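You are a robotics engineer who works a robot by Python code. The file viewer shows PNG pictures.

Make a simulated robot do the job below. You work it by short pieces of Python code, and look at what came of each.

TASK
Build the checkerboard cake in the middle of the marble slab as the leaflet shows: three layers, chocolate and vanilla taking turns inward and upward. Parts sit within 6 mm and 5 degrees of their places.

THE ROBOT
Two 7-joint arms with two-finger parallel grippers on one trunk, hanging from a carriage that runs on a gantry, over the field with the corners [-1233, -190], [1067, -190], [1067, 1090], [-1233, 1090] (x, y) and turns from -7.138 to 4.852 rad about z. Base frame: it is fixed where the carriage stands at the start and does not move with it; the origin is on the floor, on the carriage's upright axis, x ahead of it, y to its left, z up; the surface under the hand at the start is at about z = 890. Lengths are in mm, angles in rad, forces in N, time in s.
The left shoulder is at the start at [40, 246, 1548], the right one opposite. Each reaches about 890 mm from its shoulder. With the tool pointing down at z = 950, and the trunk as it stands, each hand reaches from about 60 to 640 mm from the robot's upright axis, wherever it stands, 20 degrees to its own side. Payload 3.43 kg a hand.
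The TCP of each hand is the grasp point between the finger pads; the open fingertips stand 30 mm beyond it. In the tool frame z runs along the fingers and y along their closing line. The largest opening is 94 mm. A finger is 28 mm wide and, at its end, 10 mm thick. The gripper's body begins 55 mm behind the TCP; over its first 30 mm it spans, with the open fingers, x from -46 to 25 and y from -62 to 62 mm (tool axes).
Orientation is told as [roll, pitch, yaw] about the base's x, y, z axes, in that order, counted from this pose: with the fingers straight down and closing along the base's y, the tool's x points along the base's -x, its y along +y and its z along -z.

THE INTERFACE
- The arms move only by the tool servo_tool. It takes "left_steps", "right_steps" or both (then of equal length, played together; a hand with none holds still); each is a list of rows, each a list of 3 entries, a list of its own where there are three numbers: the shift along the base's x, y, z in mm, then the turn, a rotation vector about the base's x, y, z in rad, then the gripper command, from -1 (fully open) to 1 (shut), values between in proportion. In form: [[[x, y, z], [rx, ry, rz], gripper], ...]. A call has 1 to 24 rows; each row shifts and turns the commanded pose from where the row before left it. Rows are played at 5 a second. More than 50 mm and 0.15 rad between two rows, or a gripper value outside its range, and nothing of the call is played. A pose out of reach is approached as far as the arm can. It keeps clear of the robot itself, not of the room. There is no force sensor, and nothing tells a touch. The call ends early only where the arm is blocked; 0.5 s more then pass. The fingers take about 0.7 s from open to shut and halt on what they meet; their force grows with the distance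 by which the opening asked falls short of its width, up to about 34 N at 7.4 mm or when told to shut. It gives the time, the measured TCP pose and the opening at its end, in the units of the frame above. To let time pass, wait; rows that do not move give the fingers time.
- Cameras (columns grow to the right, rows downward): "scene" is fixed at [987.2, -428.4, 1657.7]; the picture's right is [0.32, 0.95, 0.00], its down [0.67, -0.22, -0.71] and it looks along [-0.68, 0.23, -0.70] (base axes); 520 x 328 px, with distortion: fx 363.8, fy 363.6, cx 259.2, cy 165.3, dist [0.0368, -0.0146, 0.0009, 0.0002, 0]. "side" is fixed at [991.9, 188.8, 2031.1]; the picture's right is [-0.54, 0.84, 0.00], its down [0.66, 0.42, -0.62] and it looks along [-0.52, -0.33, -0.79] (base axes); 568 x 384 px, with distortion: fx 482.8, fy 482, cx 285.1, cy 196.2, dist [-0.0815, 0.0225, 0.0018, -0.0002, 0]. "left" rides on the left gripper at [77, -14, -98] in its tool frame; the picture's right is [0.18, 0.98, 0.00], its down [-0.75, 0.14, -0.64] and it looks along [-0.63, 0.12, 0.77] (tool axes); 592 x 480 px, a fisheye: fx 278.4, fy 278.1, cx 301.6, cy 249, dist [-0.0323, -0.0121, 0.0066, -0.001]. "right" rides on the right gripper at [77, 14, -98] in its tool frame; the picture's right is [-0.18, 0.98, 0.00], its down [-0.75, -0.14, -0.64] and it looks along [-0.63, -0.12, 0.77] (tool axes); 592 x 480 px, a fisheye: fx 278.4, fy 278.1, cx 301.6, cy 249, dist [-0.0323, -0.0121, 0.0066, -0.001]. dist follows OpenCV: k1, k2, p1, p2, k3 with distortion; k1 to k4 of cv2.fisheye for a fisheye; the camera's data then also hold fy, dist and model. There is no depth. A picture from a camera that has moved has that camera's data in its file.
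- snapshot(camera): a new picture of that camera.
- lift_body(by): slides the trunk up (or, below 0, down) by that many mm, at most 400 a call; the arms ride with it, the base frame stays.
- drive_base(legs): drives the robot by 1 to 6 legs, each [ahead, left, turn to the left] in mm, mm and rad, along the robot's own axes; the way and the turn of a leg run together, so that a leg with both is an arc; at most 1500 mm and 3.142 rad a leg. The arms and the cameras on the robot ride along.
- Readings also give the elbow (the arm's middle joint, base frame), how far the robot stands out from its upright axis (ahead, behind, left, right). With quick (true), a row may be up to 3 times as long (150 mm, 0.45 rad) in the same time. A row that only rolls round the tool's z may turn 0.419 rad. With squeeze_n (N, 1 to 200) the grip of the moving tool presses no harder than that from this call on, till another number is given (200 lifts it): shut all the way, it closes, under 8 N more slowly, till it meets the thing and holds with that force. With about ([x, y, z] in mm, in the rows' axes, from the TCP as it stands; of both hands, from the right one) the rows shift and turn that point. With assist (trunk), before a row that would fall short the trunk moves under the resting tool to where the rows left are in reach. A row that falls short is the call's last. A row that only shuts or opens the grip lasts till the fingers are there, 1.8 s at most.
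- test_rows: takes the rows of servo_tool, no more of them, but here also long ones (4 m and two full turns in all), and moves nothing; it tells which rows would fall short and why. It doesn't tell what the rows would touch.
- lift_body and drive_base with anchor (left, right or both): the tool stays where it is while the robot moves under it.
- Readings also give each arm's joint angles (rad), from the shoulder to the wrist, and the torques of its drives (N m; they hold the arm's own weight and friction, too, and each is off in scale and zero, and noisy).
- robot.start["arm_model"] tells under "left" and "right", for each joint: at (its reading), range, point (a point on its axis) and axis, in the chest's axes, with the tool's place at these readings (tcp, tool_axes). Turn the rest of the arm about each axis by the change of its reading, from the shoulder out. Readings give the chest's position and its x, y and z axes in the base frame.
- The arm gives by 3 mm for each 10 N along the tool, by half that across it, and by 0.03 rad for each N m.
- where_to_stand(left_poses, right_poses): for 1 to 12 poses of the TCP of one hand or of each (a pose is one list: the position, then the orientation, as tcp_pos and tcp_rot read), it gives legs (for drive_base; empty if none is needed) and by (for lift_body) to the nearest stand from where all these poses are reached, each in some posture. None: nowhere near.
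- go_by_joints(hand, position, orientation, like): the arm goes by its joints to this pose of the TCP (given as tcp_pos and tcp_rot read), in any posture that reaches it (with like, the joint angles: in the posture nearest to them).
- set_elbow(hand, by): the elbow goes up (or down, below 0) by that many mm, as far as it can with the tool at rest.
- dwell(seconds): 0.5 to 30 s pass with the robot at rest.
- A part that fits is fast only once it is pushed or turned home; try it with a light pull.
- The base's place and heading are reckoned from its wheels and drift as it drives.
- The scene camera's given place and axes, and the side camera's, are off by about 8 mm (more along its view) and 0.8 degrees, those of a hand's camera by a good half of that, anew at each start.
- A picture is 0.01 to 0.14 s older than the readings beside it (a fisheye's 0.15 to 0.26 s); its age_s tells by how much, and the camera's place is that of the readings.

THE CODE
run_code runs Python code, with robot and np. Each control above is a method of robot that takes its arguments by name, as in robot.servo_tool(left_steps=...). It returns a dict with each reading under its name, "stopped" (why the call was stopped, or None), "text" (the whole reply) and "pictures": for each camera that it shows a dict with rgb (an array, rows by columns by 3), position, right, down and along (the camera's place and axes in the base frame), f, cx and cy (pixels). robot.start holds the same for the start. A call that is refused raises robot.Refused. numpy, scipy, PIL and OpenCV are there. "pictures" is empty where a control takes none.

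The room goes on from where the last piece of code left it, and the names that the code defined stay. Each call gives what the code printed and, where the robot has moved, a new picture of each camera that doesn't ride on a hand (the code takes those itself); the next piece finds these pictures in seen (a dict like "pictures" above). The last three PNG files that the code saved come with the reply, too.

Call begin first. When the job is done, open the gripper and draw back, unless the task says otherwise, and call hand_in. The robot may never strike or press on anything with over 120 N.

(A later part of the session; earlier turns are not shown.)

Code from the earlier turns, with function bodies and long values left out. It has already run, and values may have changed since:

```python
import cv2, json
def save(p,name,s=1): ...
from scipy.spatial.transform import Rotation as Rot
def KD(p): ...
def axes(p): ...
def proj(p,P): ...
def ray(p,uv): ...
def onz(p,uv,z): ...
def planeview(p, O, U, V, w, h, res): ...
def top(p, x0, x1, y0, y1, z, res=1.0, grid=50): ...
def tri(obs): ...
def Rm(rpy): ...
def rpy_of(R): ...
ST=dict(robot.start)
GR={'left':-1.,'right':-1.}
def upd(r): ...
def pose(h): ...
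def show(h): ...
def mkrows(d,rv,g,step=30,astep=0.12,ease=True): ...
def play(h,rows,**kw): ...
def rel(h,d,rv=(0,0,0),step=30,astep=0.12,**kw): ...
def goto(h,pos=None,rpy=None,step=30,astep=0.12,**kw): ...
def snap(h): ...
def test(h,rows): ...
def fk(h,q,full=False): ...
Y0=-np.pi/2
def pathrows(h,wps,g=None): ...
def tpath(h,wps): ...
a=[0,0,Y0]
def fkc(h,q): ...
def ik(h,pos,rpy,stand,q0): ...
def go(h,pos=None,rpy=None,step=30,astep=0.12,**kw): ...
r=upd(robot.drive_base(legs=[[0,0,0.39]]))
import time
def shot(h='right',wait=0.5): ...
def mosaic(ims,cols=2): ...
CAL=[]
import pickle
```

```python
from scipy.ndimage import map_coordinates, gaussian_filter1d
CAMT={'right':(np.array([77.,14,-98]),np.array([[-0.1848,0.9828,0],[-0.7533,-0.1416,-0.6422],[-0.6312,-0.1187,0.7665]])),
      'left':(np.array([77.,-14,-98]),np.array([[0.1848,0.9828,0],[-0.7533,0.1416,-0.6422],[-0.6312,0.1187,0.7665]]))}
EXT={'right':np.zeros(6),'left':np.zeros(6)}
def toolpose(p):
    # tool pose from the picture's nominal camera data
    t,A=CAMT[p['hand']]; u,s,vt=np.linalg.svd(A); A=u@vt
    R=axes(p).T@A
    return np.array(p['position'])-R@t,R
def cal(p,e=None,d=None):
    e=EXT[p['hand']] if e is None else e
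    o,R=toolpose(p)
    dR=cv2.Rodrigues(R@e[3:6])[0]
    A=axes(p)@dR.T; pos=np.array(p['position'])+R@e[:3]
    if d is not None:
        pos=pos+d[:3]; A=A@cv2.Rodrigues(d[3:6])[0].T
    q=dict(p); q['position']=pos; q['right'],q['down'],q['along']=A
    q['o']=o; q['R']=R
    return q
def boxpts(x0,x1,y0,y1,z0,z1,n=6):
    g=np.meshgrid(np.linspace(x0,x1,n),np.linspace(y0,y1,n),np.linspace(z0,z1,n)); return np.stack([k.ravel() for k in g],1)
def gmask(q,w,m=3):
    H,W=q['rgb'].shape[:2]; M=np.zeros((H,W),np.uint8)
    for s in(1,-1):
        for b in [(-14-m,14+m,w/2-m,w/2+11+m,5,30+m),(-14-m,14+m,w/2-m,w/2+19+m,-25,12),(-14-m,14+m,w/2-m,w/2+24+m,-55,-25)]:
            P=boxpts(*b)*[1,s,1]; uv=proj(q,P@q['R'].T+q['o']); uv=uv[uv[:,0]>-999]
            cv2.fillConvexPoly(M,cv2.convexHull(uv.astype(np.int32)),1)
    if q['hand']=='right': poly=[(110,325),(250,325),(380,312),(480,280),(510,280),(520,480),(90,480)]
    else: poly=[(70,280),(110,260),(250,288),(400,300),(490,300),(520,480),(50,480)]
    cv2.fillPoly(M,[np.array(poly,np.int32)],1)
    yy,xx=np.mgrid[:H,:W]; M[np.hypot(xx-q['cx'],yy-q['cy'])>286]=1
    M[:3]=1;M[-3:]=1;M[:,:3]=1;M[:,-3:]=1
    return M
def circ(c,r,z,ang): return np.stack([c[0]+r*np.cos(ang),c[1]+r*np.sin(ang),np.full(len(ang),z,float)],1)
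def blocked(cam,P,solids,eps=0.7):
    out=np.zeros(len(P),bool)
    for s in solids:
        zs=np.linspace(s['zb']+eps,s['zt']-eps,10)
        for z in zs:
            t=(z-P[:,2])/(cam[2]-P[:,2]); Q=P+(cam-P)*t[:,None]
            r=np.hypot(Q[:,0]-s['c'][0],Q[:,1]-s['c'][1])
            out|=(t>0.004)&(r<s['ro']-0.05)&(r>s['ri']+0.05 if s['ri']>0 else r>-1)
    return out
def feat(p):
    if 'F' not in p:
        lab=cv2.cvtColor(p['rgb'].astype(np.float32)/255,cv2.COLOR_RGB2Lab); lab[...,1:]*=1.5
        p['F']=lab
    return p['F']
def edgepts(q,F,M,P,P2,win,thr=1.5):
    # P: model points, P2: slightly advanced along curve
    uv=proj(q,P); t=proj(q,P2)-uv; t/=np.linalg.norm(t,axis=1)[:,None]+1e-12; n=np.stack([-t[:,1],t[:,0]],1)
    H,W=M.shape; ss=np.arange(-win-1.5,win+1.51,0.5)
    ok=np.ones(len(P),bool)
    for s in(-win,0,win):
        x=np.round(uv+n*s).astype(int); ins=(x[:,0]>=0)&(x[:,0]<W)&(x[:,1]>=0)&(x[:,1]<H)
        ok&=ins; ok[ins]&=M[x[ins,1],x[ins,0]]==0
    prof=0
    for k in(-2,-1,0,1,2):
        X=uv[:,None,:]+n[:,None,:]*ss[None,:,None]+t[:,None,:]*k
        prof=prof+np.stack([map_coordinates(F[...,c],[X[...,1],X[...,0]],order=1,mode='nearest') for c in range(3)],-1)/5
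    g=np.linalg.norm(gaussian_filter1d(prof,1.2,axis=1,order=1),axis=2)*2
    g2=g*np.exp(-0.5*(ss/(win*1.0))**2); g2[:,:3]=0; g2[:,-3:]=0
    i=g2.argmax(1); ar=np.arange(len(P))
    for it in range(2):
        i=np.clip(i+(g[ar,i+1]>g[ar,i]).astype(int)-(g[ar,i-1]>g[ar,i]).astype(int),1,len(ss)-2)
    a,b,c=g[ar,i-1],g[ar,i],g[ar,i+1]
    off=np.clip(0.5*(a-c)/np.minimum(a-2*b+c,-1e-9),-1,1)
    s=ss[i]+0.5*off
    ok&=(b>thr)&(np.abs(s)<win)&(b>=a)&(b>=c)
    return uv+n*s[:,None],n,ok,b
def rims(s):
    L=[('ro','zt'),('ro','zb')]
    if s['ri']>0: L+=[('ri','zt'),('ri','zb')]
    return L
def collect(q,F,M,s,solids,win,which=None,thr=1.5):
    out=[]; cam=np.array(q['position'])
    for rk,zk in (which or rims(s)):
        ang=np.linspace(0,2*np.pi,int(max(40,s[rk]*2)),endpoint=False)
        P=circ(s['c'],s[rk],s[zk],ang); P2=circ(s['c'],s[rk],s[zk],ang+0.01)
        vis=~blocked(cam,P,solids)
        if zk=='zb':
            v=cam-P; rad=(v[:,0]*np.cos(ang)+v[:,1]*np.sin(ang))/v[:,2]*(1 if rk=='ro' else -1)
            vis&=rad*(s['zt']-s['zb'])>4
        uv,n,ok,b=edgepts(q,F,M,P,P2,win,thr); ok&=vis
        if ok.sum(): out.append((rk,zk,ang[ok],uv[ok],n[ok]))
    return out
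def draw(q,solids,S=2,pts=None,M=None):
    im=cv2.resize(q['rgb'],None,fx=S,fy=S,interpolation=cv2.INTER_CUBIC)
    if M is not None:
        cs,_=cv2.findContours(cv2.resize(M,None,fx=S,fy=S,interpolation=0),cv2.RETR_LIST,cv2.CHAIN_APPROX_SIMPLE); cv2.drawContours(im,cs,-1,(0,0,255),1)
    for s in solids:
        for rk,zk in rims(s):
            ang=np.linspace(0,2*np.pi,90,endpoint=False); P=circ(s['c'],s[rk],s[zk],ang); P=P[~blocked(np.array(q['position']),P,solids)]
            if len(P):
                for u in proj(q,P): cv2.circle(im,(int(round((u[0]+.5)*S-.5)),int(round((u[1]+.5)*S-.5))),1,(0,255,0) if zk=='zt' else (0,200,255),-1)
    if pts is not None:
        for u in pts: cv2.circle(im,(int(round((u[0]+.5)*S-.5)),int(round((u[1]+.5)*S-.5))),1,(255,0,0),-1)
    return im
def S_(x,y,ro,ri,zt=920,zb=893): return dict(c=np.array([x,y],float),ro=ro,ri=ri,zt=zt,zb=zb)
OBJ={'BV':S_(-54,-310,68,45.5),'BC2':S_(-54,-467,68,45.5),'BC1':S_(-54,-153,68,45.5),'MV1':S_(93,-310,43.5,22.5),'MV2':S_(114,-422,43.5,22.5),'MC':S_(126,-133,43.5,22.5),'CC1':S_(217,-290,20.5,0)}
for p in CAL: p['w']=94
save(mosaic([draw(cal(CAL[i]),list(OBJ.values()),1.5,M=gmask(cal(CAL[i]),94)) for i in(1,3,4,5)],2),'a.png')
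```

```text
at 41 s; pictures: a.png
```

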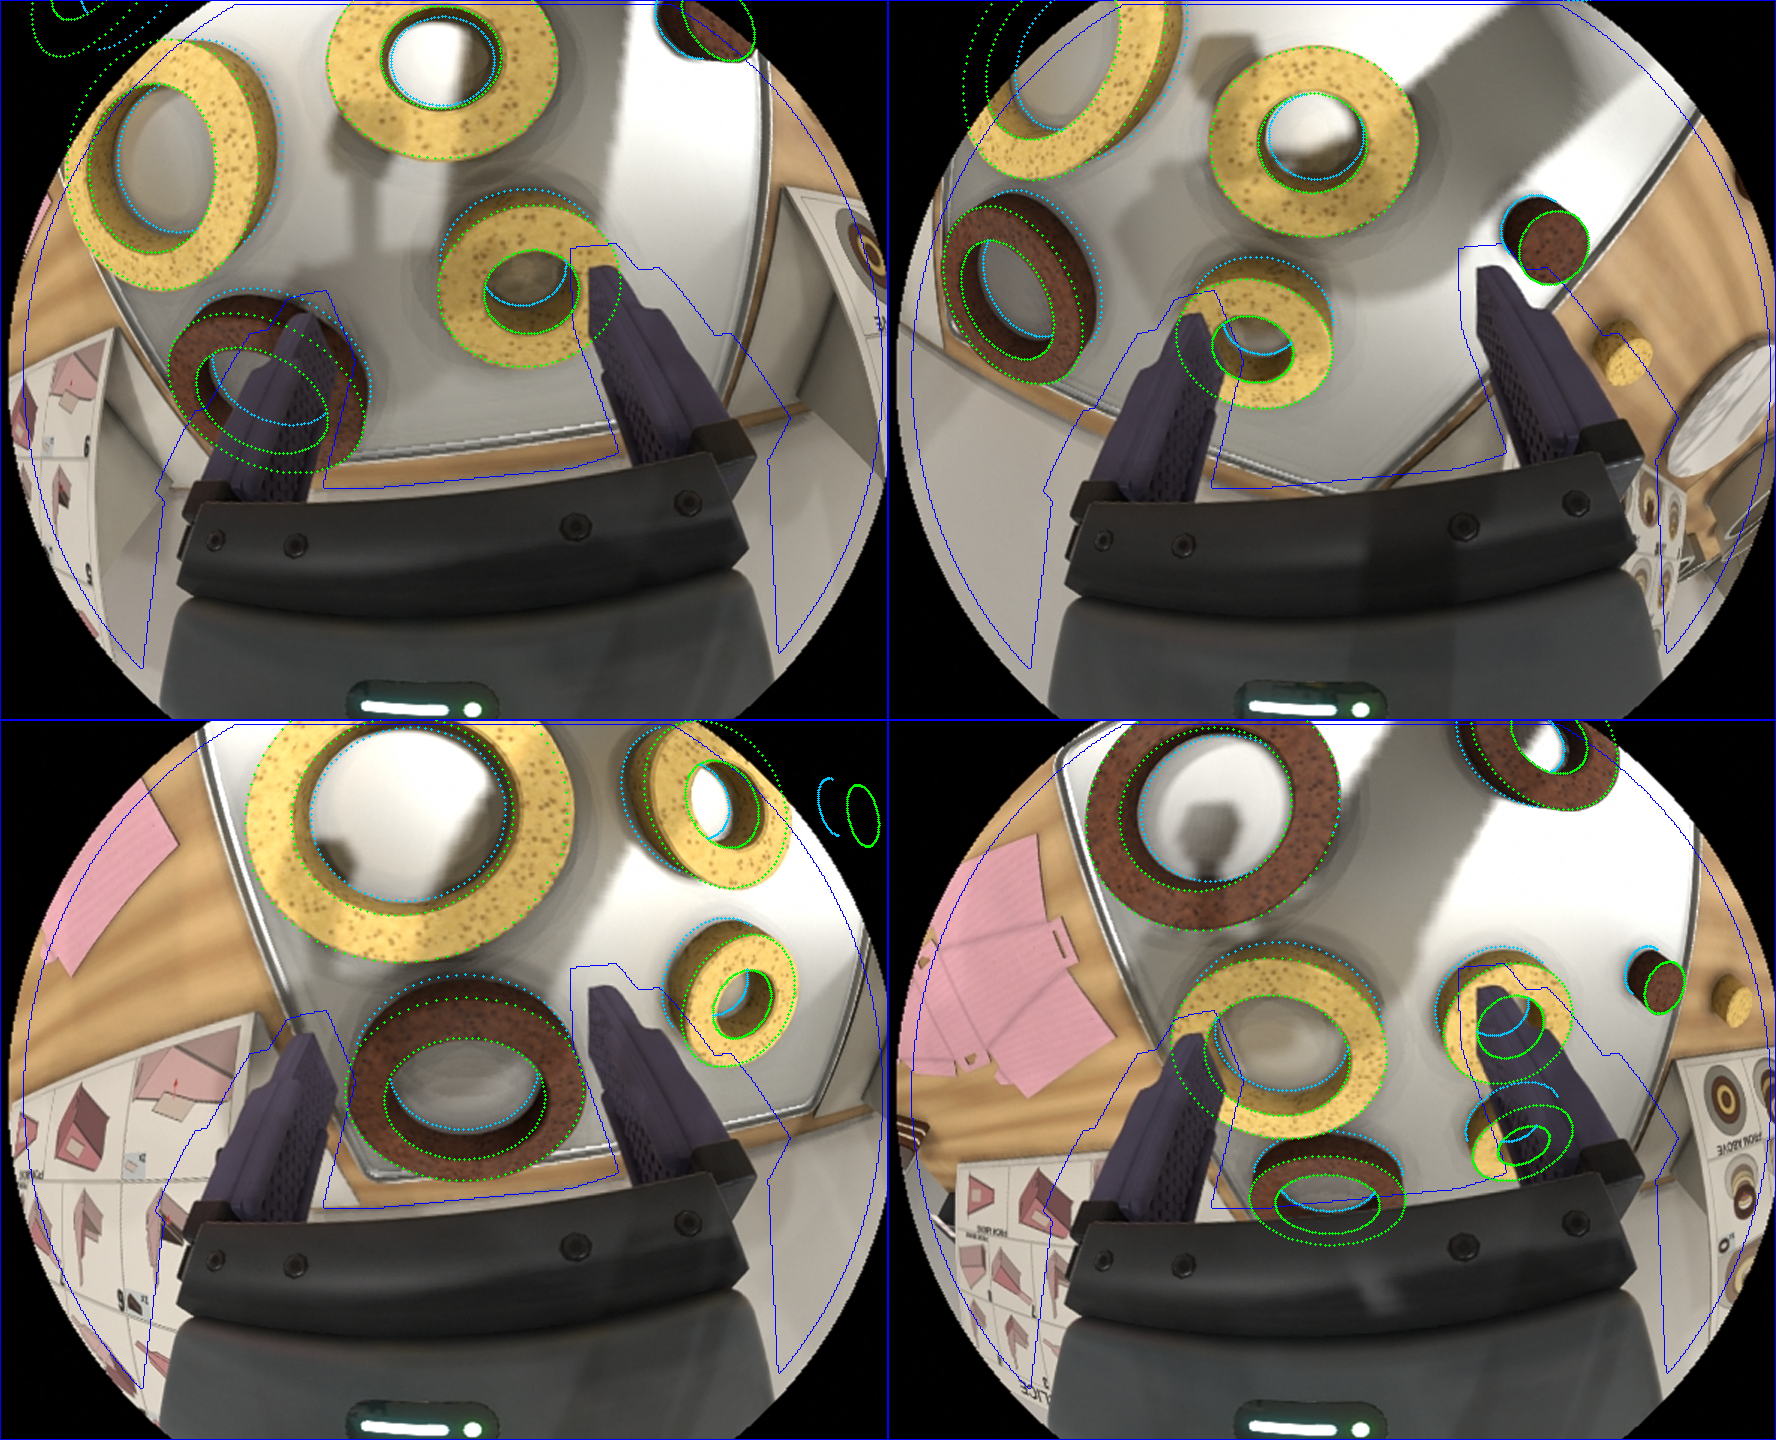

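```python
def shot(h='right',wait=0.5):
    upd(robot.dwell(seconds=wait)); p=snap(h); p['w']=ST[h+'_gripper_width']; return p
for pos,rpy in [((-10,-190,1000),(0,0,Y0)),((30,-340,1010),(0,-0.45,Y0)),((60,-300,1010),(0.35,-0.1,Y0)),((20,-250,1010),(-0.3,-0.1,Y0)),((150,-170,990),(0,0,Y0)),((330,-200,990),(0,0,Y0)),((290,-290,1000),(0,0,Y0)),((550,-320,1040),(0,0,Y0)),((540,-280,1020),(0,0,Y0+0.6)),((580,-280,1020),(0,0,Y0-0.5))]:
    try:
        go('right',pos,rpy); CAL.append(shot()); show('right')
    except RuntimeError as e: print(pos,e)
save(mosaic(CAL[6:],4),'a.png')
```

```text
right [-8.2, -188.9, 1000.4] [0.003, -0.002, -1.572] w 93.9 q [-0.113, -0.23, 1.239, 1.848, 0.972, -1.614, -1.808] elb [282.0, -17.3, 1214.0] t 42.7
right [32.6, -342.5, 1012.2] [-0.006, -0.442, -1.568] w 93.9 q [0.681, -0.208, 1.861, 1.838, 0.705, -1.34, -2.21] elb [364.7, -233.9, 1279.8] t 45.1
right [58.1, -299.9, 1008.5] [0.35, -0.109, -1.579] w 93.9 q [0.003, -0.094, 1.124, 1.691, 1.009, -1.915, -1.723] elb [254.9, -76.2, 1207.7] t 47.2
right [19.9, -249.8, 1010.1] [-0.295, -0.097, -1.571] w 93.9 q [-0.625, -0.059, 0.819, 1.991, -0.536, -1.276, 0.258] elb [170.6, 103.8, 1260.5] t 51.8
right [149.0, -169.3, 990.9] [-0.005, 0.001, -1.572] w 93.9 q [-0.792, 0.0, 0.623, 2.07, -1.171, -1.108, 1.073] elb [140.6, 136.3, 1293.9] t 55.1
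right [331.7, -199.7, 988.3] [0.001, -0.002, -1.569] w 93.9 q [-0.634, 0.136, -0.01, 2.075, -0.651, -1.398, 1.143] elb [135.1, 77.9, 1258.1] t 57.6
right [289.0, -290.5, 998.0] [0.0, -0.001, -1.569] w 93.9 q [-0.375, -0.175, 0.442, 1.972, -0.895, -1.553, 0.833] elb [249.5, 46.9, 1228.4] t 59.5
right [547.3, -318.1, 1042.5] [0.0, -0.001, -1.569] w 93.9 q [-0.002, -0.103, -0.258, 1.686, -0.628, -1.74, 1.292] elb [296.5, -73.0, 1210.2] t 62.5
right [541.3, -281.2, 1020.9] [0.002, -0.003, -0.982] w 93.9 q [-0.052, -0.094, -0.26, 1.676, -0.922, -1.698, 0.993] elb [288.7, -60.4, 1211.3] t 64.4
right [580.1, -279.5, 1019.4] [-0.002, 0.009, -2.064] w 93.9 q [0.003, -0.047, -0.478, 1.632, -0.36, -1.665, 1.74] elb [285.6, -76.1, 1211.0] t 67.5
at 68 s; pictures: scene, side
```

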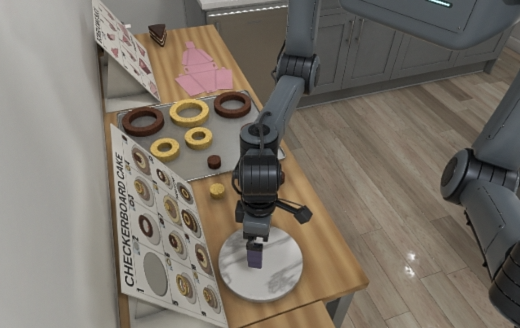

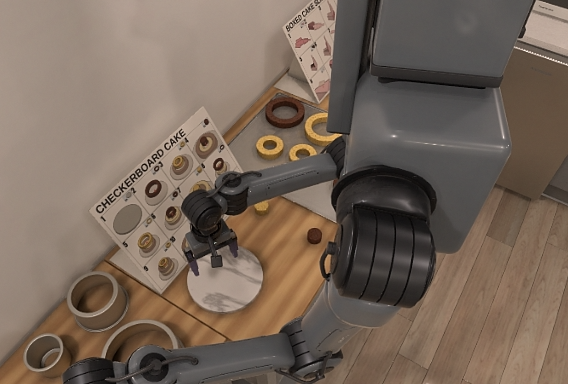

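```python
pickle.dump(CAL,open('cal.pkl','wb'))
save(mosaic(CAL[6:],4),'a.png',0.75)
save(mosaic([top(CAL[i],180,700,-420,-60,z,0.8) for i,z in((11,917),(12,917),(13,900),(14,900))],2),'b.png')
```

```text
at 68 s; pictures: a.png, b.png
```

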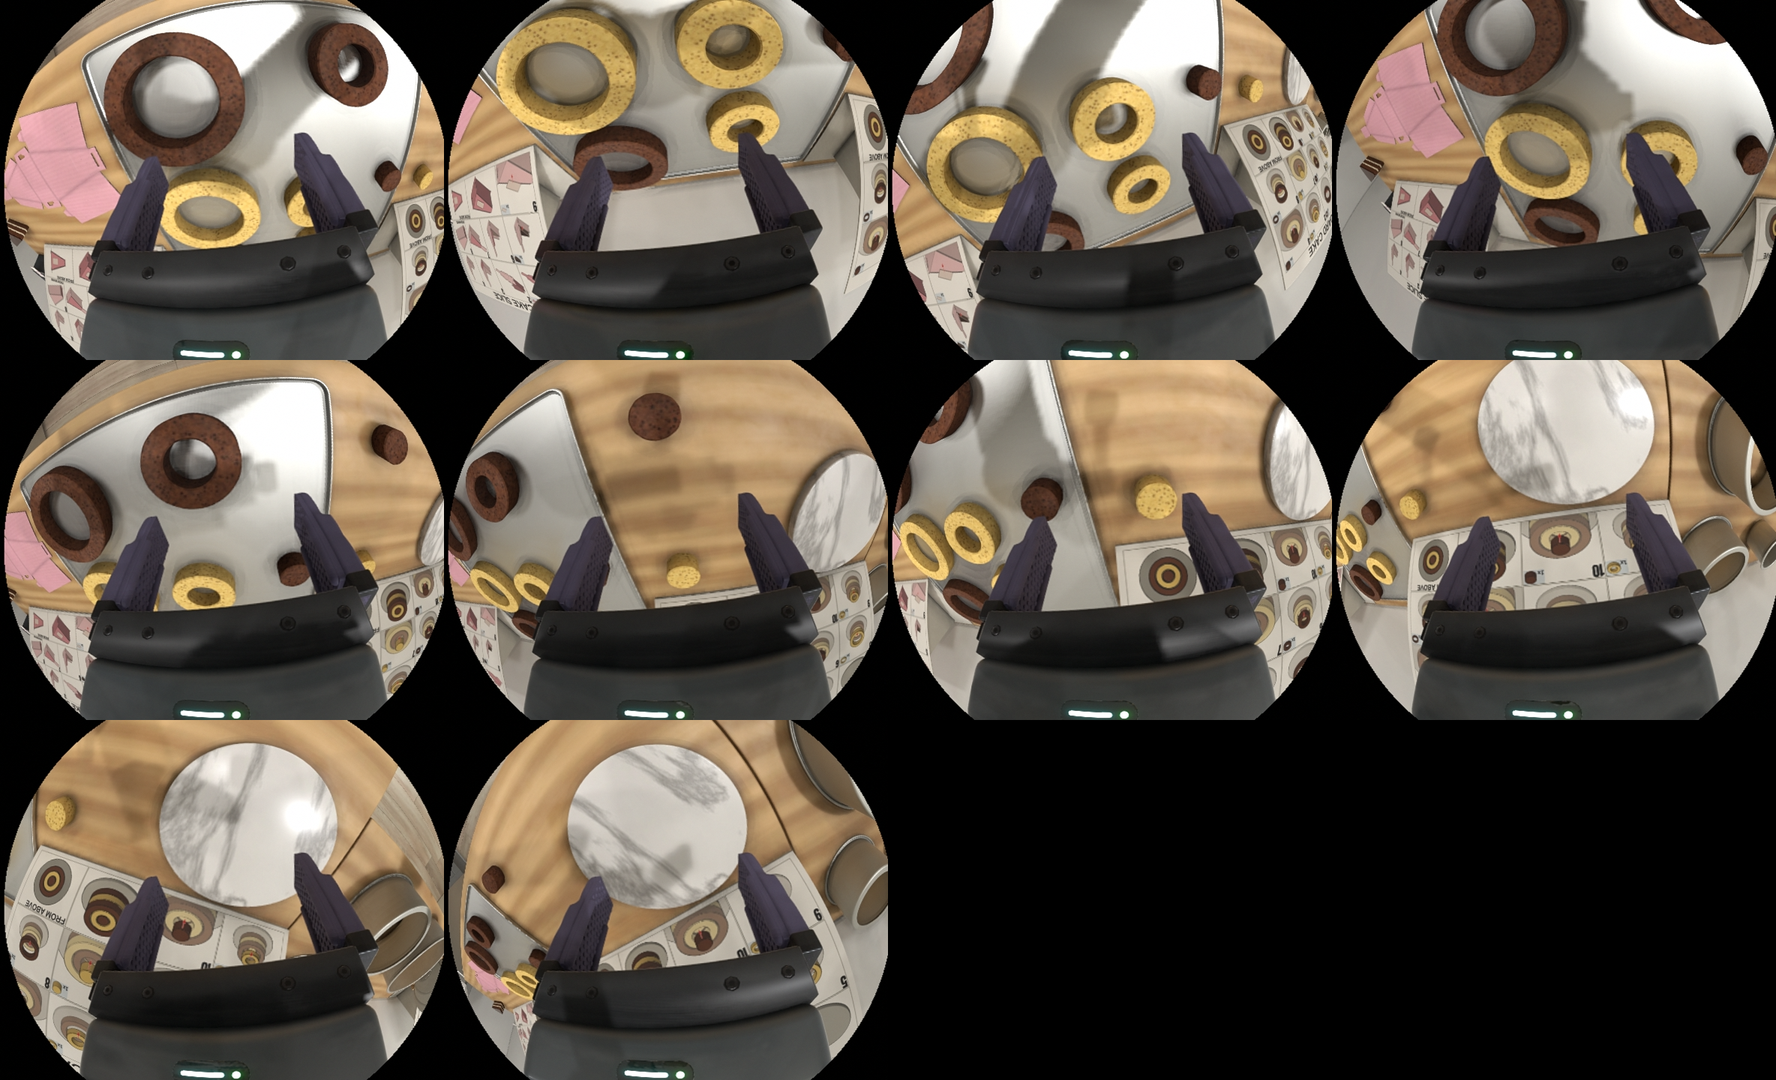

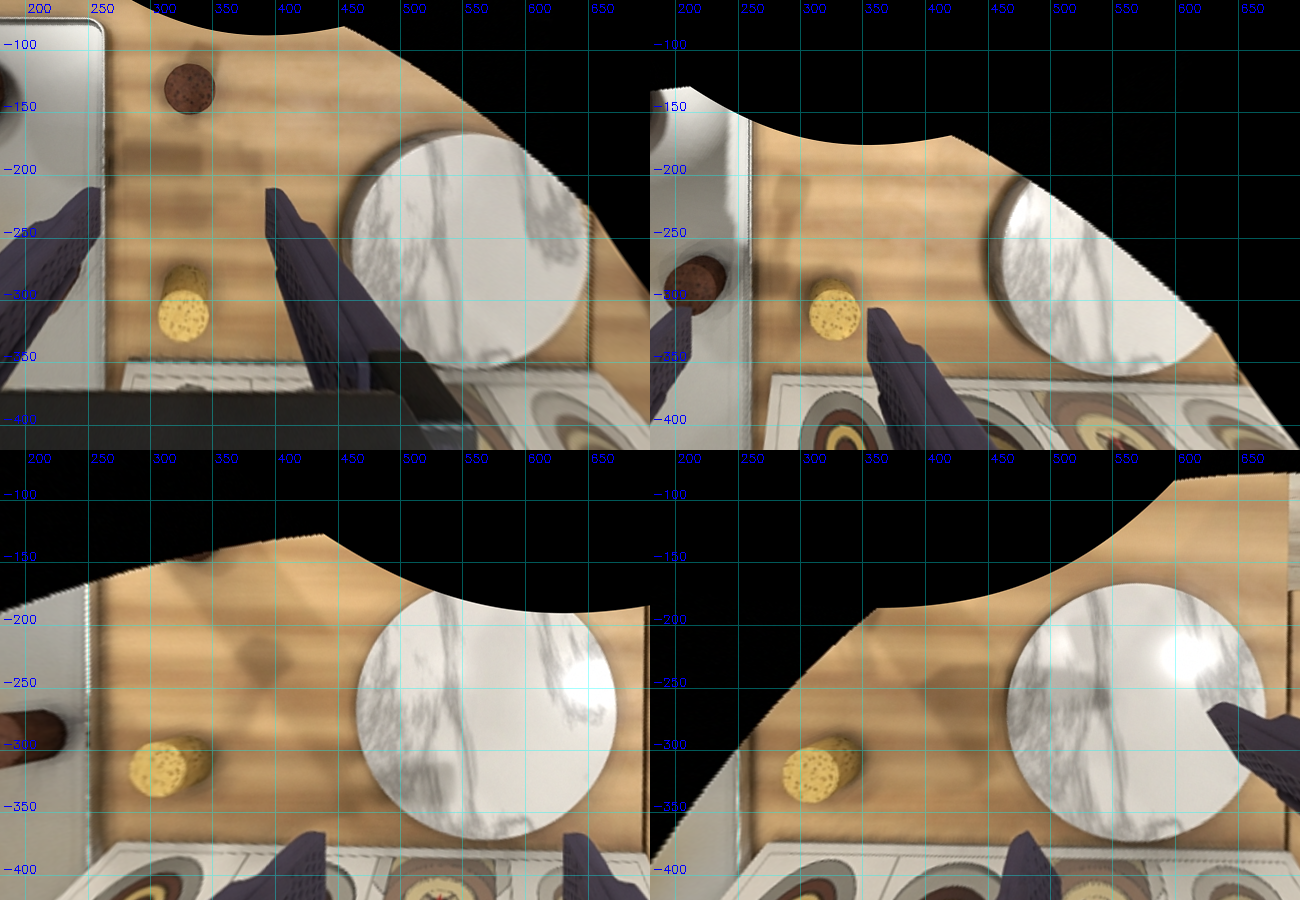

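```python
OBJ['CC2']=S_(331,-131,20.3,0,917,891); OBJ['CV']=S_(327,-312,20.3,0,917,891); OBJ['SL']=S_(569,-269,101,0,905,891)
for k in OBJ:
    if k not in('CC2','CV','SL'): OBJ[k]['zb']=894
def bundle(pics,OBJ,names,wins=(6,4,3,2.5),fit_ext=True,sig=(0.4,0.002),keys=('zt','zb','ro','ri'),maxdist=330,verbose=True,others=(),which=None):
    h=pics[0]['hand']; D=[np.zeros(6) for p in pics]; e=EXT[h].copy()
    for win in wins:
        obs=[]
        sol=[OBJ[k] for k in names]+list(others)
        for i,p in enumerate(pics):
            q=cal(p,e,D[i]); M=gmask(q,p['w']); F=feat(p)
            if 'mask' in p: M=M|p['mask']
            for k in names:
                s=OBJ[k]
                if np.linalg.norm(np.r_[s['c'],s['zt']]-q['position'])>maxdist: continue
                for rk,zk,ang,uv,n in collect(q,F,M,s,sol,win,which=(which or {}).get(k)): obs.append((i,k,rk,zk,ang,uv,n))
        idx={}; x0=[]
        for k in names:
            idx[k,'x']=len(x0); x0+=list(OBJ[k]['c'])
            for kk in keys:
                if kk=='ri' and OBJ[k]['ri']==0: continue
                idx[k,kk]=len(x0); x0.append(OBJ[k][kk])
        no=len(x0); x0=np.r_[x0,e,np.ravel(D)]
        def val(x,k,kk): return x[idx[k,kk]] if (k,kk) in idx else OBJ[k][kk]
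        byi=[[o for o in obs if o[0]==i] for i in range(len(pics))]
        def resi(x,i):
            if not byi[i]: return np.zeros(0)
            q=cal(pics[i],x[no:no+6],x[no+6+6*i:no+12+6*i])
            P=np.vstack([circ(x[idx[k,'x']:idx[k,'x']+2],val(x,k,rk),val(x,k,zk),ang) for _,k,rk,zk,ang,uv,n in byi[i]])
            return ((proj(q,P)-np.vstack([o[5] for o in byi[i]]))*np.vstack([o[6] for o in byi[i]])).sum(1)
        x=x0.copy()
        pw=np.r_[np.full(no,1/20.),([1/4.]*3+[1/0.008]*3) if fit_ext else [1e4]*3+[1e6]*3,np.tile([1/sig[0]]*3+[1/sig[1]]*3,len(pics))]
        xp=np.r_[x0[:no],np.zeros(6) if fit_ext else e,np.zeros(6*len(pics))]
        for it in range(4):
            Hh=np.diag(pw**2); g=pw**2*(x-xp); allr=[]
            for i in range(len(pics)):
                r=resi(x,i)
                if not len(r): continue
                ks={o[1] for o in byi[i]}
                cols=[j+dd for (k,kk),j in idx.items() if k in ks for dd in((0,1) if kk=='x' else (0,))]+list(range(no,no+6))+list(range(no+6+6*i,no+12+6*i))
                J=np.zeros((len(r),len(x)))
                for j in cols:
                    dx=1e-5 if (j>=no and (j-no)%6>=3) else 1e-2
                    x2=x.copy(); x2[j]+=dx; J[:,j]=(resi(x2,i)-r)/dx
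                w=1/(1+(r/(0.25*win))**2)/1.0**2
                Hh+=J.T@(J*w[:,None]); g+=J.T@(w*r); allr.append(r)
            x-=np.linalg.solve(Hh,g)
        sdv=np.sqrt(np.diag(np.linalg.inv(Hh)))
        for k in names:
            OBJ[k]['c']=x[idx[k,'x']:idx[k,'x']+2].copy()
            for kk in keys:
                if (k,kk) in idx: OBJ[k][kk]=x[idx[k,kk]]
        e=x[no:no+6].copy(); D=[x[no+6+6*i:no+12+6*i].copy() for i in range(len(pics))]
        allr=np.concatenate(allr)
    if verbose:
        print('n',len(allr),'med',np.median(np.abs(allr)).round(3),'ext',e.round(4),'sd',sdv[no:no+6].round(4))
        for k in names: s=OBJ[k]; print(k,s['c'].round(1),{kk:round(float(s[kk]),1) for kk in('zt','zb','ro','ri')},'n',sum(len(o[4]) for o in obs if o[1]==k))
    return e,D
t0=time.time()
e,D=bundle(CAL,OBJ,list(OBJ)); print(np.array(D).round(4)*[1,1,1,1000,1000,1000],time.time()-t0)
save(mosaic([draw(cal(CAL[i],e,D[i]),list(OBJ.values()),1.4) for i in(1,6,11,14)],2),'a.png')
```

```text
n 9484 med 0.132 ext [ 6.7200e-01 -6.5980e-01  5.9686e+00 -8.0000e-04 -9.0000e-03 -2.8000e-03] sd [3.795e-01 3.733e-01 7.144e-01 7.000e-04 8.000e-04 9.000e-04]
BV [ -52.7 -310.4] {'zt': 918.1, 'zb': 895.3, 'ro': 67.2, 'ri': 45.3} n 2354
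BC2 [ -53.1 -466.6] {'zt': 917.8, 'zb': 894.9, 'ro': 67.2, 'ri': 45.3} n 1486
BC1 [ -52.6 -154.5] {'zt': 918.0, 'zb': 895.1, 'ro': 67.2, 'ri': 45.3} n 1225
MV1 [  92.4 -310.6] {'zt': 918.2, 'zb': 895.4, 'ro': 43.2, 'ri': 22.3} n 1358
MV2 [ 113.2 -420.7] {'zt': 918.1, 'zb': 895.2, 'ro': 43.2, 'ri': 22.3} n 1031
MC [ 124.7 -135.6] {'zt': 918.1, 'zb': 895.1, 'ro': 43.2, 'ri': 22.3} n 612
CC1 [ 214.5 -290.7] {'zt': 918.4, 'zb': 895.6, 'ro': 20.2, 'ri': 0.0} n 398
CC2 [ 332.1 -131.3] {'zt': 915.4, 'zb': 892.5, 'ro': 20.0, 'ri': 0.0} n 95
CV [ 327.1 -311.8] {'zt': 913.7, 'zb': 891.4, 'ro': 20.2, 'ri': 0.0} n 181
SL [ 568.1 -269. ] {'zt': 903.6, 'zb': 885.3, 'ro': 100.0, 'ri': 0.0} n 744
[[ 0.4169 -0.2731  0.7318  0.4    -1.4     0.3   ]
 [-0.1291  0.936  -0.0146  2.     -0.5     0.2   ]
 [ 0.0649  0.595  -0.0158  1.3     0.4     0.4   ]
 [-0.2136 -0.3086  0.1961  1.1    -0.     -0.1   ]
 [-0.3096 -0.028  -0.4458  1.3     0.9    -1.4   ]
 [ 0.3251 -0.2964  0.1469 -1.1    -0.5    -0.1   ]
 [-0.647  -0.7463 -0.6893 -0.3     0.5     1.4   ]
 [-0.3429 -0.2039 -0.5513 -0.1     0.1    -1.4   ]
 [ 0.1032  1.2348  0.5666  1.3     0.2     0.4   ]
 [-0.2075 -0.5676 -0.3999 -1.2     0.1    -0.3   ]
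 [ 0.4564 -0.4824 -0.5271 -0.3    -0.5    -0.2   ]
 [ 0.6266  0.2365  0.3228  0.3    -0.2     0.3   ]
 [-0.0858 -0.0706  0.314  -1.1     0.5     0.9   ]
 [ 0.0349 -0.1734 -0.1993 -1.1    -0.2    -0.    ]
 [ 0.25    0.2405  0.9752 -1.     -1.9     0.7   ]
 [-0.3425 -0.0921 -0.4107 -0.      1.     -0.3   ]] 13.921250104904175
at 68 s; pictures: a.png
```

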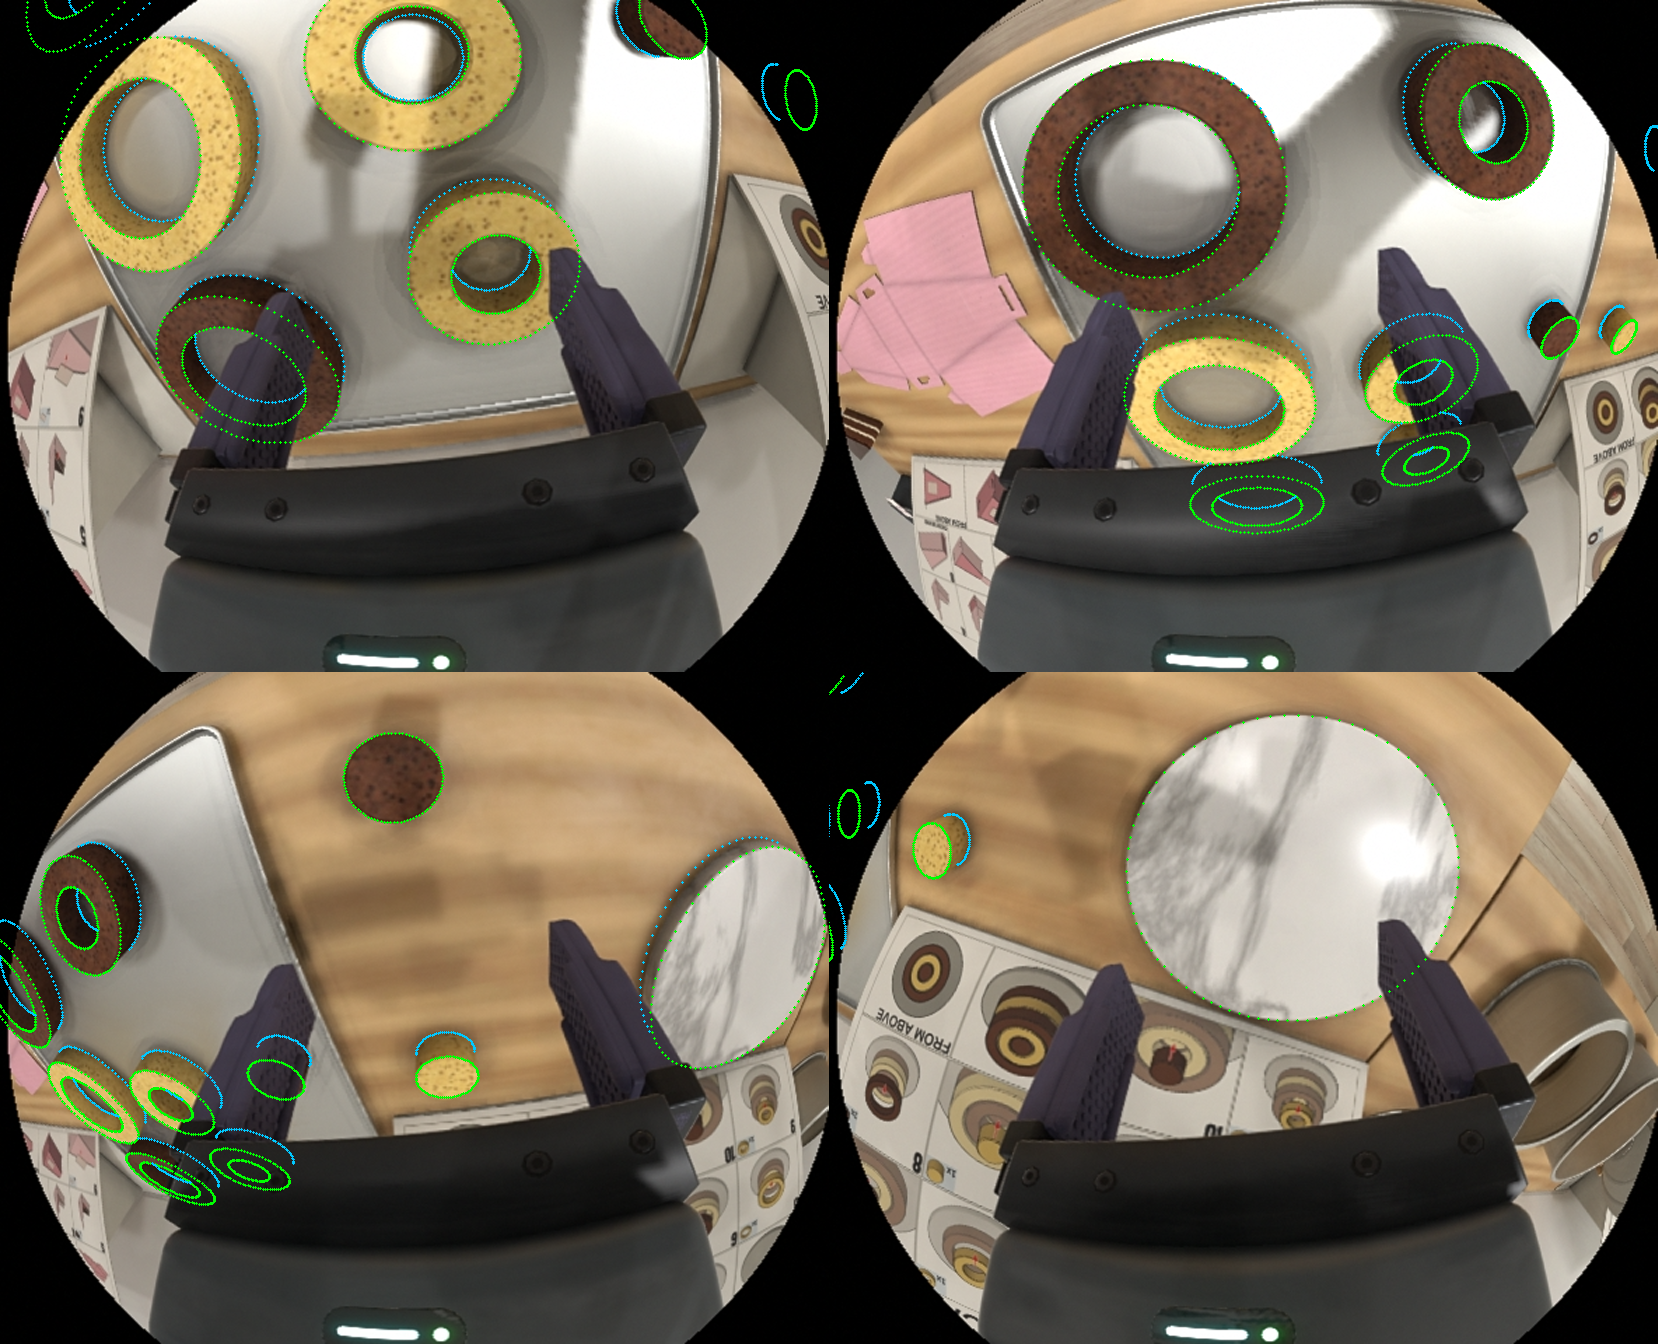

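```python
EXT['right']=e.copy()
for p,d in zip(CAL,D):
    o,R=toolpose(p); print((p['tcp']-o).round(2),d[:3].round(2))
def grip(h,w,n=4,**kw):
    GR[h]=float(np.clip(1-2*w/94.,-1,1))
    r=upd(robot.servo_tool(**{h+'_steps':[[[0,0,0],[0,0,0],GR[h]]]*n},**kw)); return ST[h+'_gripper_width']
go('right',[568,-269,990],[0,0,Y0]); print(grip('right',10))
print(tpath('left',[[850,-130,1100,0,-0.6,-2.0],[740,-140,990,0,-0.8,-2.5]]))
print(tpath('left',[[850,-130,1100,0,-0.6,-2.0],[760,-180,1020,0,-0.7,-2.7]]))
```

```text
[-0.25 -0.93  1.28] [ 0.42 -0.27  0.73]
[-0.46 -0.32 -0.6 ] [-0.13  0.94 -0.01]
[-0.46  0.05  0.26] [ 0.06  0.59 -0.02]
[-0.45 -1.27  0.5 ] [-0.21 -0.31  0.2 ]
[-1.94 -0.85  0.44] [-0.31 -0.03 -0.45]
[-1.13 -1.56  0.3 ] [ 0.33 -0.3   0.15]
[-2.44 -1.46 -0.89] [-0.65 -0.75 -0.69]
[-0.04 -1.16  0.14] [-0.34 -0.2  -0.55]
[ 0.24 -0.5   0.49] [0.1  1.23 0.57]
[-0.13 -1.88 -1.11] [-0.21 -0.57 -0.4 ]
[-1.5  -1.91 -0.84] [ 0.46 -0.48 -0.53]
[0.17 0.21 1.37] [0.63 0.24 0.32]
[-0.92 -0.63 -0.  ] [-0.09 -0.07  0.31]
[-1.97 -0.66 -1.29] [ 0.03 -0.17 -0.2 ]
[-1.22 -0.57  1.43] [0.25 0.24 0.98]
[-2.62 -0.03 -0.8 ] [-0.34 -0.09 -0.41]
10.1
left hand would fall short: row 1, 2 (row 1: the arm would meet the robot's body; short by 40.0 mm and 0.192 rad; another posture of the arm reaches the last pose; with assist the robot looks for a place from which the rows are in reach)
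left hand would fall short: row 1, 2 (row 1: the arm would meet the robot's body; short by 40.0 mm and 0.192 rad; another posture of the arm reaches the last pose; with assist the robot looks for a place from which the rows are in reach)
at 71 s; pictures: scene, side
```

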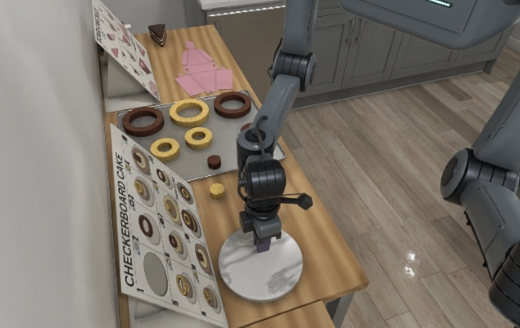

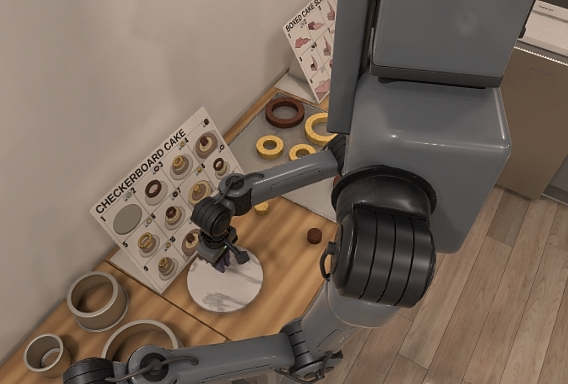

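```python
show('left')
for w in ([[1000,-60,1080,0,-0.4,-1.2],[850,-100,1000,0,-0.6,-2.0],[740,-140,990,0,-0.8,-2.5]],
          [[950,-130,1080,0,-0.4,-1.2],[800,-120,1020,0,-0.5,-1.6],[740,-140,990,0,-0.6,-2.4]],
          [[950,-130,1080,0,-0.4,-1.2],[800,-120,1020,0,-0.5,-1.6],[720,-120,990,0,-0.6,-2.1]],
          [[950,-130,1080,0,-0.4,-1.2],[800,-120,1020,0,-0.5,-1.6],[720,-120,980,0,-0.8,-2.2]]):
    print(tpath('left',w))
p=shot(); q=cal(p); S=3
im=cv2.resize(p['rgb'],None,fx=S,fy=S,interpolation=cv2.INTER_CUBIC)
for s in(1,-1):
    for x in(14,-14):
        for y in(5.05,15.05):
            for z in(30,10):
                u=proj(q,np.array([x,s*y,z])@q['R'].T+q['o'])[0]; cv2.circle(im,(int((u[0]+.5)*S),int((u[1]+.5)*S)),2,(0,255,0) if z==30 else (255,0,0),-1)
im=(255*(im/255.)**0.6).astype(np.uint8)
save(im[450:1150,550:1350],'a.png',1.3)
```

```text
left [1003.9, -189.1, 1180.6] [-0.004, -0.3, -1.155] w 93.8 q [0.131, -0.063, 0.445, 1.984, 0.079, -1.806, -0.52] elb [722.1, 65.5, 1215.4] t 71.1
left hand would fall short: row 2, 3 (row 2: the arm would meet the robot's body; short by 177.0 mm and 0.82 rad; another posture of the arm reaches the last pose; with assist the robot looks for a place from which the rows are in reach)
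left hand would fall short: row 1, 2, 3 (row 1: the arm would meet the robot's body; short by 22.0 mm and 0.017 rad; another posture of the arm reaches the last pose; with assist the robot looks for a place from which the rows are in reach)
left hand would fall short: row 1, 2, 3 (row 1: the arm would meet the robot's body; short by 22.0 mm and 0.017 rad; another posture of the arm reaches the last pose; with assist the robot looks for a place from which the rows are in reach)
left hand would fall short: row 1, 2, 3 (row 1: the arm would meet the robot's body; short by 22.0 mm and 0.017 rad; another posture of the arm reaches the last pose; with assist the robot looks for a place from which the rows are in reach)
at 72 s; pictures: scene, side, a.png
```

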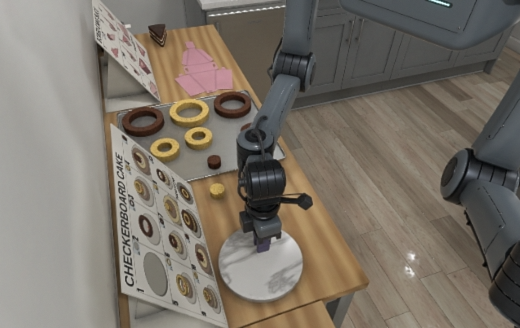

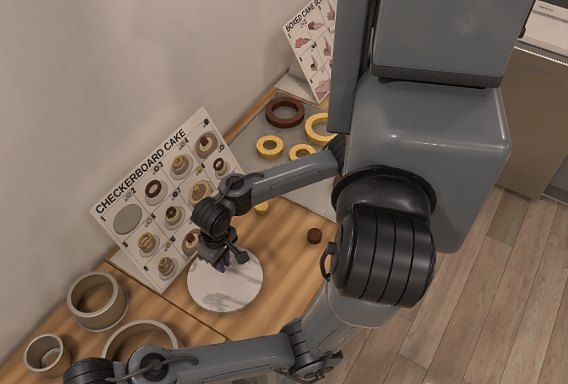

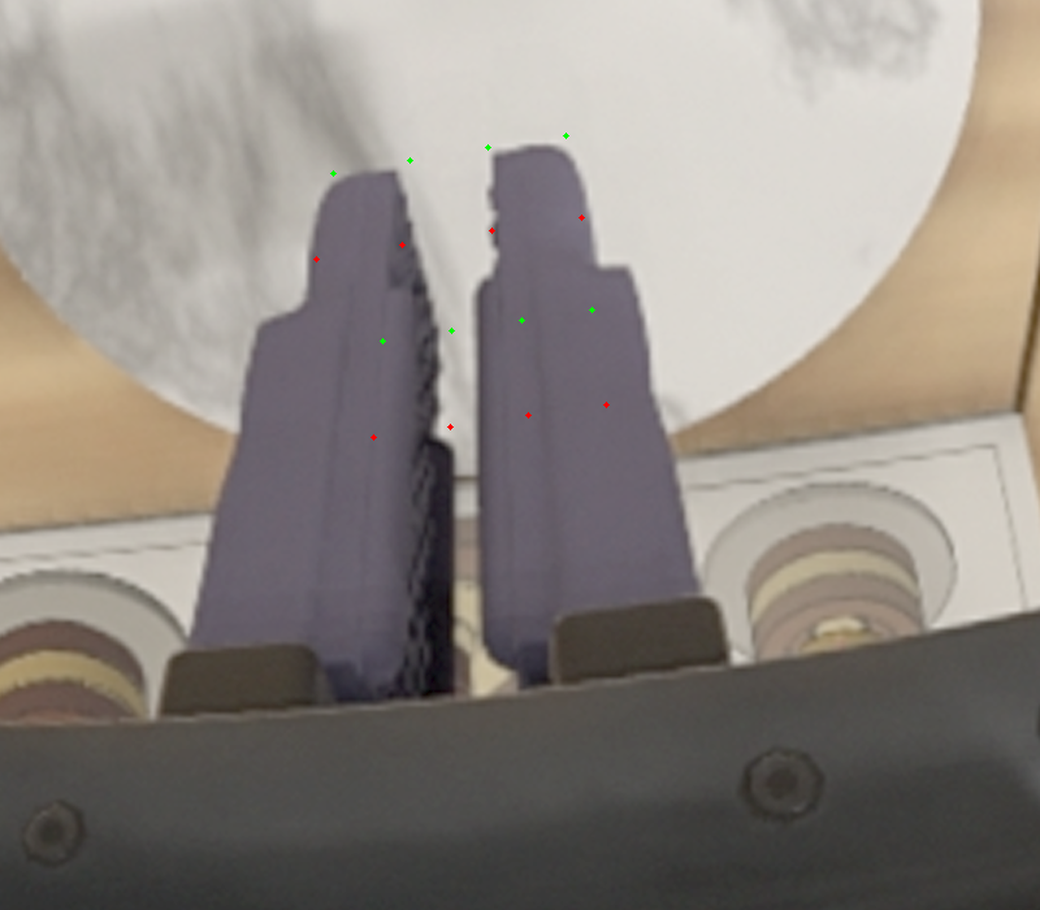

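```python
print(tpath('left',[[1010,-150,1100,0,-0.3,-1.155]]))
try:
    go('left',[1030,-150,1100],[0,-0.3,-1.155])
except RuntimeError as ex: print(ex)
r=upd(robot.set_elbow(hand='left',by=60)); show('left')
for w in ([[850,-100,1030,0,-0.6,-2.0],[740,-140,990,0,-0.8,-2.5]],
          [[850,-100,1030,0,-0.6,-2.0],[740,-140,990,0,-0.6,-2.4]],
          [[800,-120,1030,0,-0.5,-1.6],[720,-120,990,0,-0.6,-2.1]],
          [[800,-120,1030,0,-0.5,-1.6],[720,-120,980,0,-0.8,-2.2]]):
    print(tpath('left',w))
```

```text
every row is in reach
left [1028.3, -150.2, 1098.3] [0.001, -0.3, -1.156] w 93.8 q [0.29, -0.168, 1.002, 1.747, -1.248, -1.658, 0.243] elb [715.6, 18.4, 1227.9] t 75.0
left hand would fall short: row 1, 2 (row 1: the arm would meet the robot's body; short by 153.0 mm and 0.698 rad; another posture of the arm reaches the last pose; with assist the robot looks for a place from which the rows are in reach)
left hand would fall short: row 1, 2 (row 1: the arm would meet the robot's body; short by 153.0 mm and 0.698 rad; another posture of the arm reaches the last pose; with assist the robot looks for a place from which the rows are in reach)
left hand would fall short: row 1, 2 (row 1: the arm would meet the robot's body; short by 180.0 mm and 0.367 rad; another posture of the arm reaches the last pose; with assist the robot looks for a place from which the rows are in reach)
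left hand would fall short: row 1, 2 (row 1: the arm would meet the robot's body; short by 180.0 mm and 0.367 rad; another posture of the arm reaches the last pose; with assist the robot looks for a place from which the rows are in reach)
at 75 s; pictures: scene, side
```

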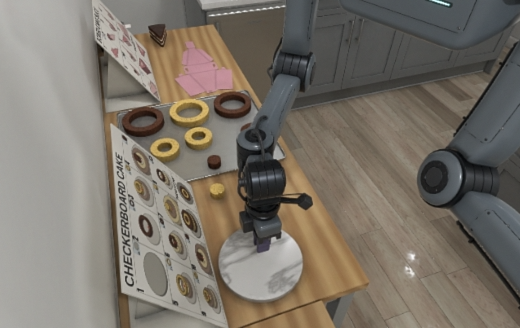

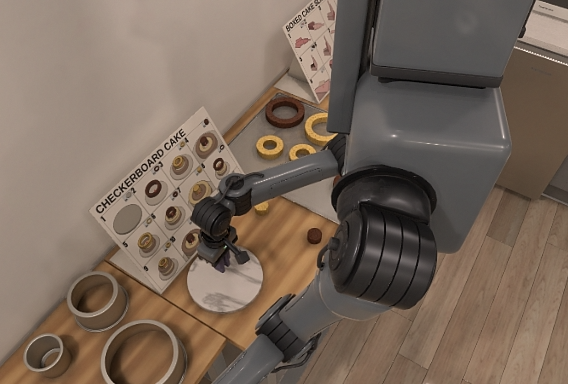

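```python
stand=(455.7,70.7,1547.4,-1.16)
q0=np.array([0.0,0.5,-0.4,1.8,0.0,-1.3,0.0])
for pos,rp in (((740,-140,990),(0,-0.8,-2.5)),((1000,-60,1120),(0,-0.4,-1.4)),((900,-80,1080),(0,-0.6,-2.0))):
    q,er=ik('left',pos,rp,stand,q0); print(pos,q.round(2),round(er,1),fk('left',q,True)[2][3].round())
q,er=ik('left',(1000,-60,1120),(0,-0.4,-1.4),stand,q0)
try:
    r=upd(robot.go_by_joints(hand='left',position=[1000,-60,1120],orientation=[0,-0.4,-1.4],like=q.tolist())); show('left')
except robot.Refused as ex: print(ex)
for w in ([[850,-100,1030,0,-0.6,-2.0],[740,-140,990,0,-0.8,-2.5]],
          [[850,-100,1030,0,-0.6,-2.0],[740,-140,990,0,-0.6,-2.4]],
          [[800,-120,1030,0,-0.5,-1.6],[720,-120,980,0,-0.8,-2.2]]):
    print(tpath('left',w))
```

```text
(740, -140, 990) [-0.12  0.82 -0.56  1.73 -0.76 -0.07  0.2 ] 0.0 [ 911.  231. 1302.]
(1000, -60, 1120) [ 0.13 -0.28  1.15  2.01 -1.35 -1.46 -0.03] 45.8 [ 658.   56. 1218.]
(900, -80, 1080) [-0.7   1.28 -0.03  2.05 -0.49 -0.13  0.78] 0.0 [ 978.  300. 1451.]
left [998.6, -59.6, 1119.8] [0.001, -0.399, -1.397] w 93.8 q [-0.541, 0.829, 0.443, 2.033, -1.206, -0.553, 1.199] elb [898.9, 317.8, 1345.8] t 77.9
every row is in reach
every row is in reach
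every row is in reach
at 78 s; pictures: scene, side
```

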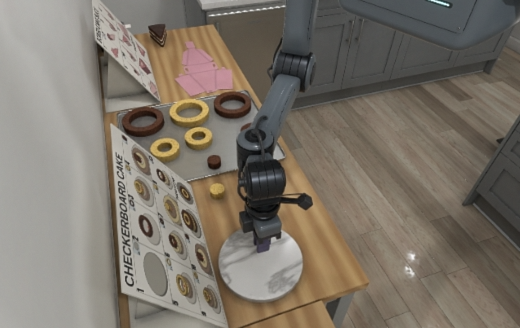

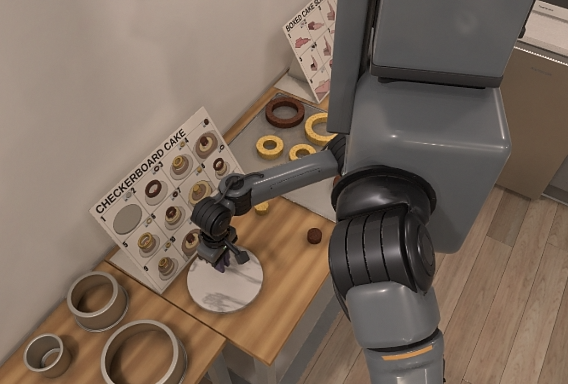

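```python
go('left',[820,-50,1060],[0,-0.6,-2.1]); go('left',[722,-115,985],[0,-0.7,-2.2]); show('left')
pl=shot('left'); 
def saveL(p,name,S=2,crop=None,gam=0.75):
    im=p['rgb'] if isinstance(p,dict) else p
    if crop: im=im[crop[1]:crop[3],crop[0]:crop[2]]
    im=(255*(im/255.)**gam).astype(np.uint8)[::-1,::-1]
    save(np.ascontiguousarray(im),name,S)
saveL(pl,'l.png')
```

```text
left [720.6, -116.6, 985.3] [-0.004, -0.698, -2.192] w 93.8 q [-0.497, 0.45, -0.122, 1.88, -0.791, -0.454, 0.073] elb [780.4, 303.8, 1262.2] t 81.5
at 82 s; pictures: scene, side, l.png
```

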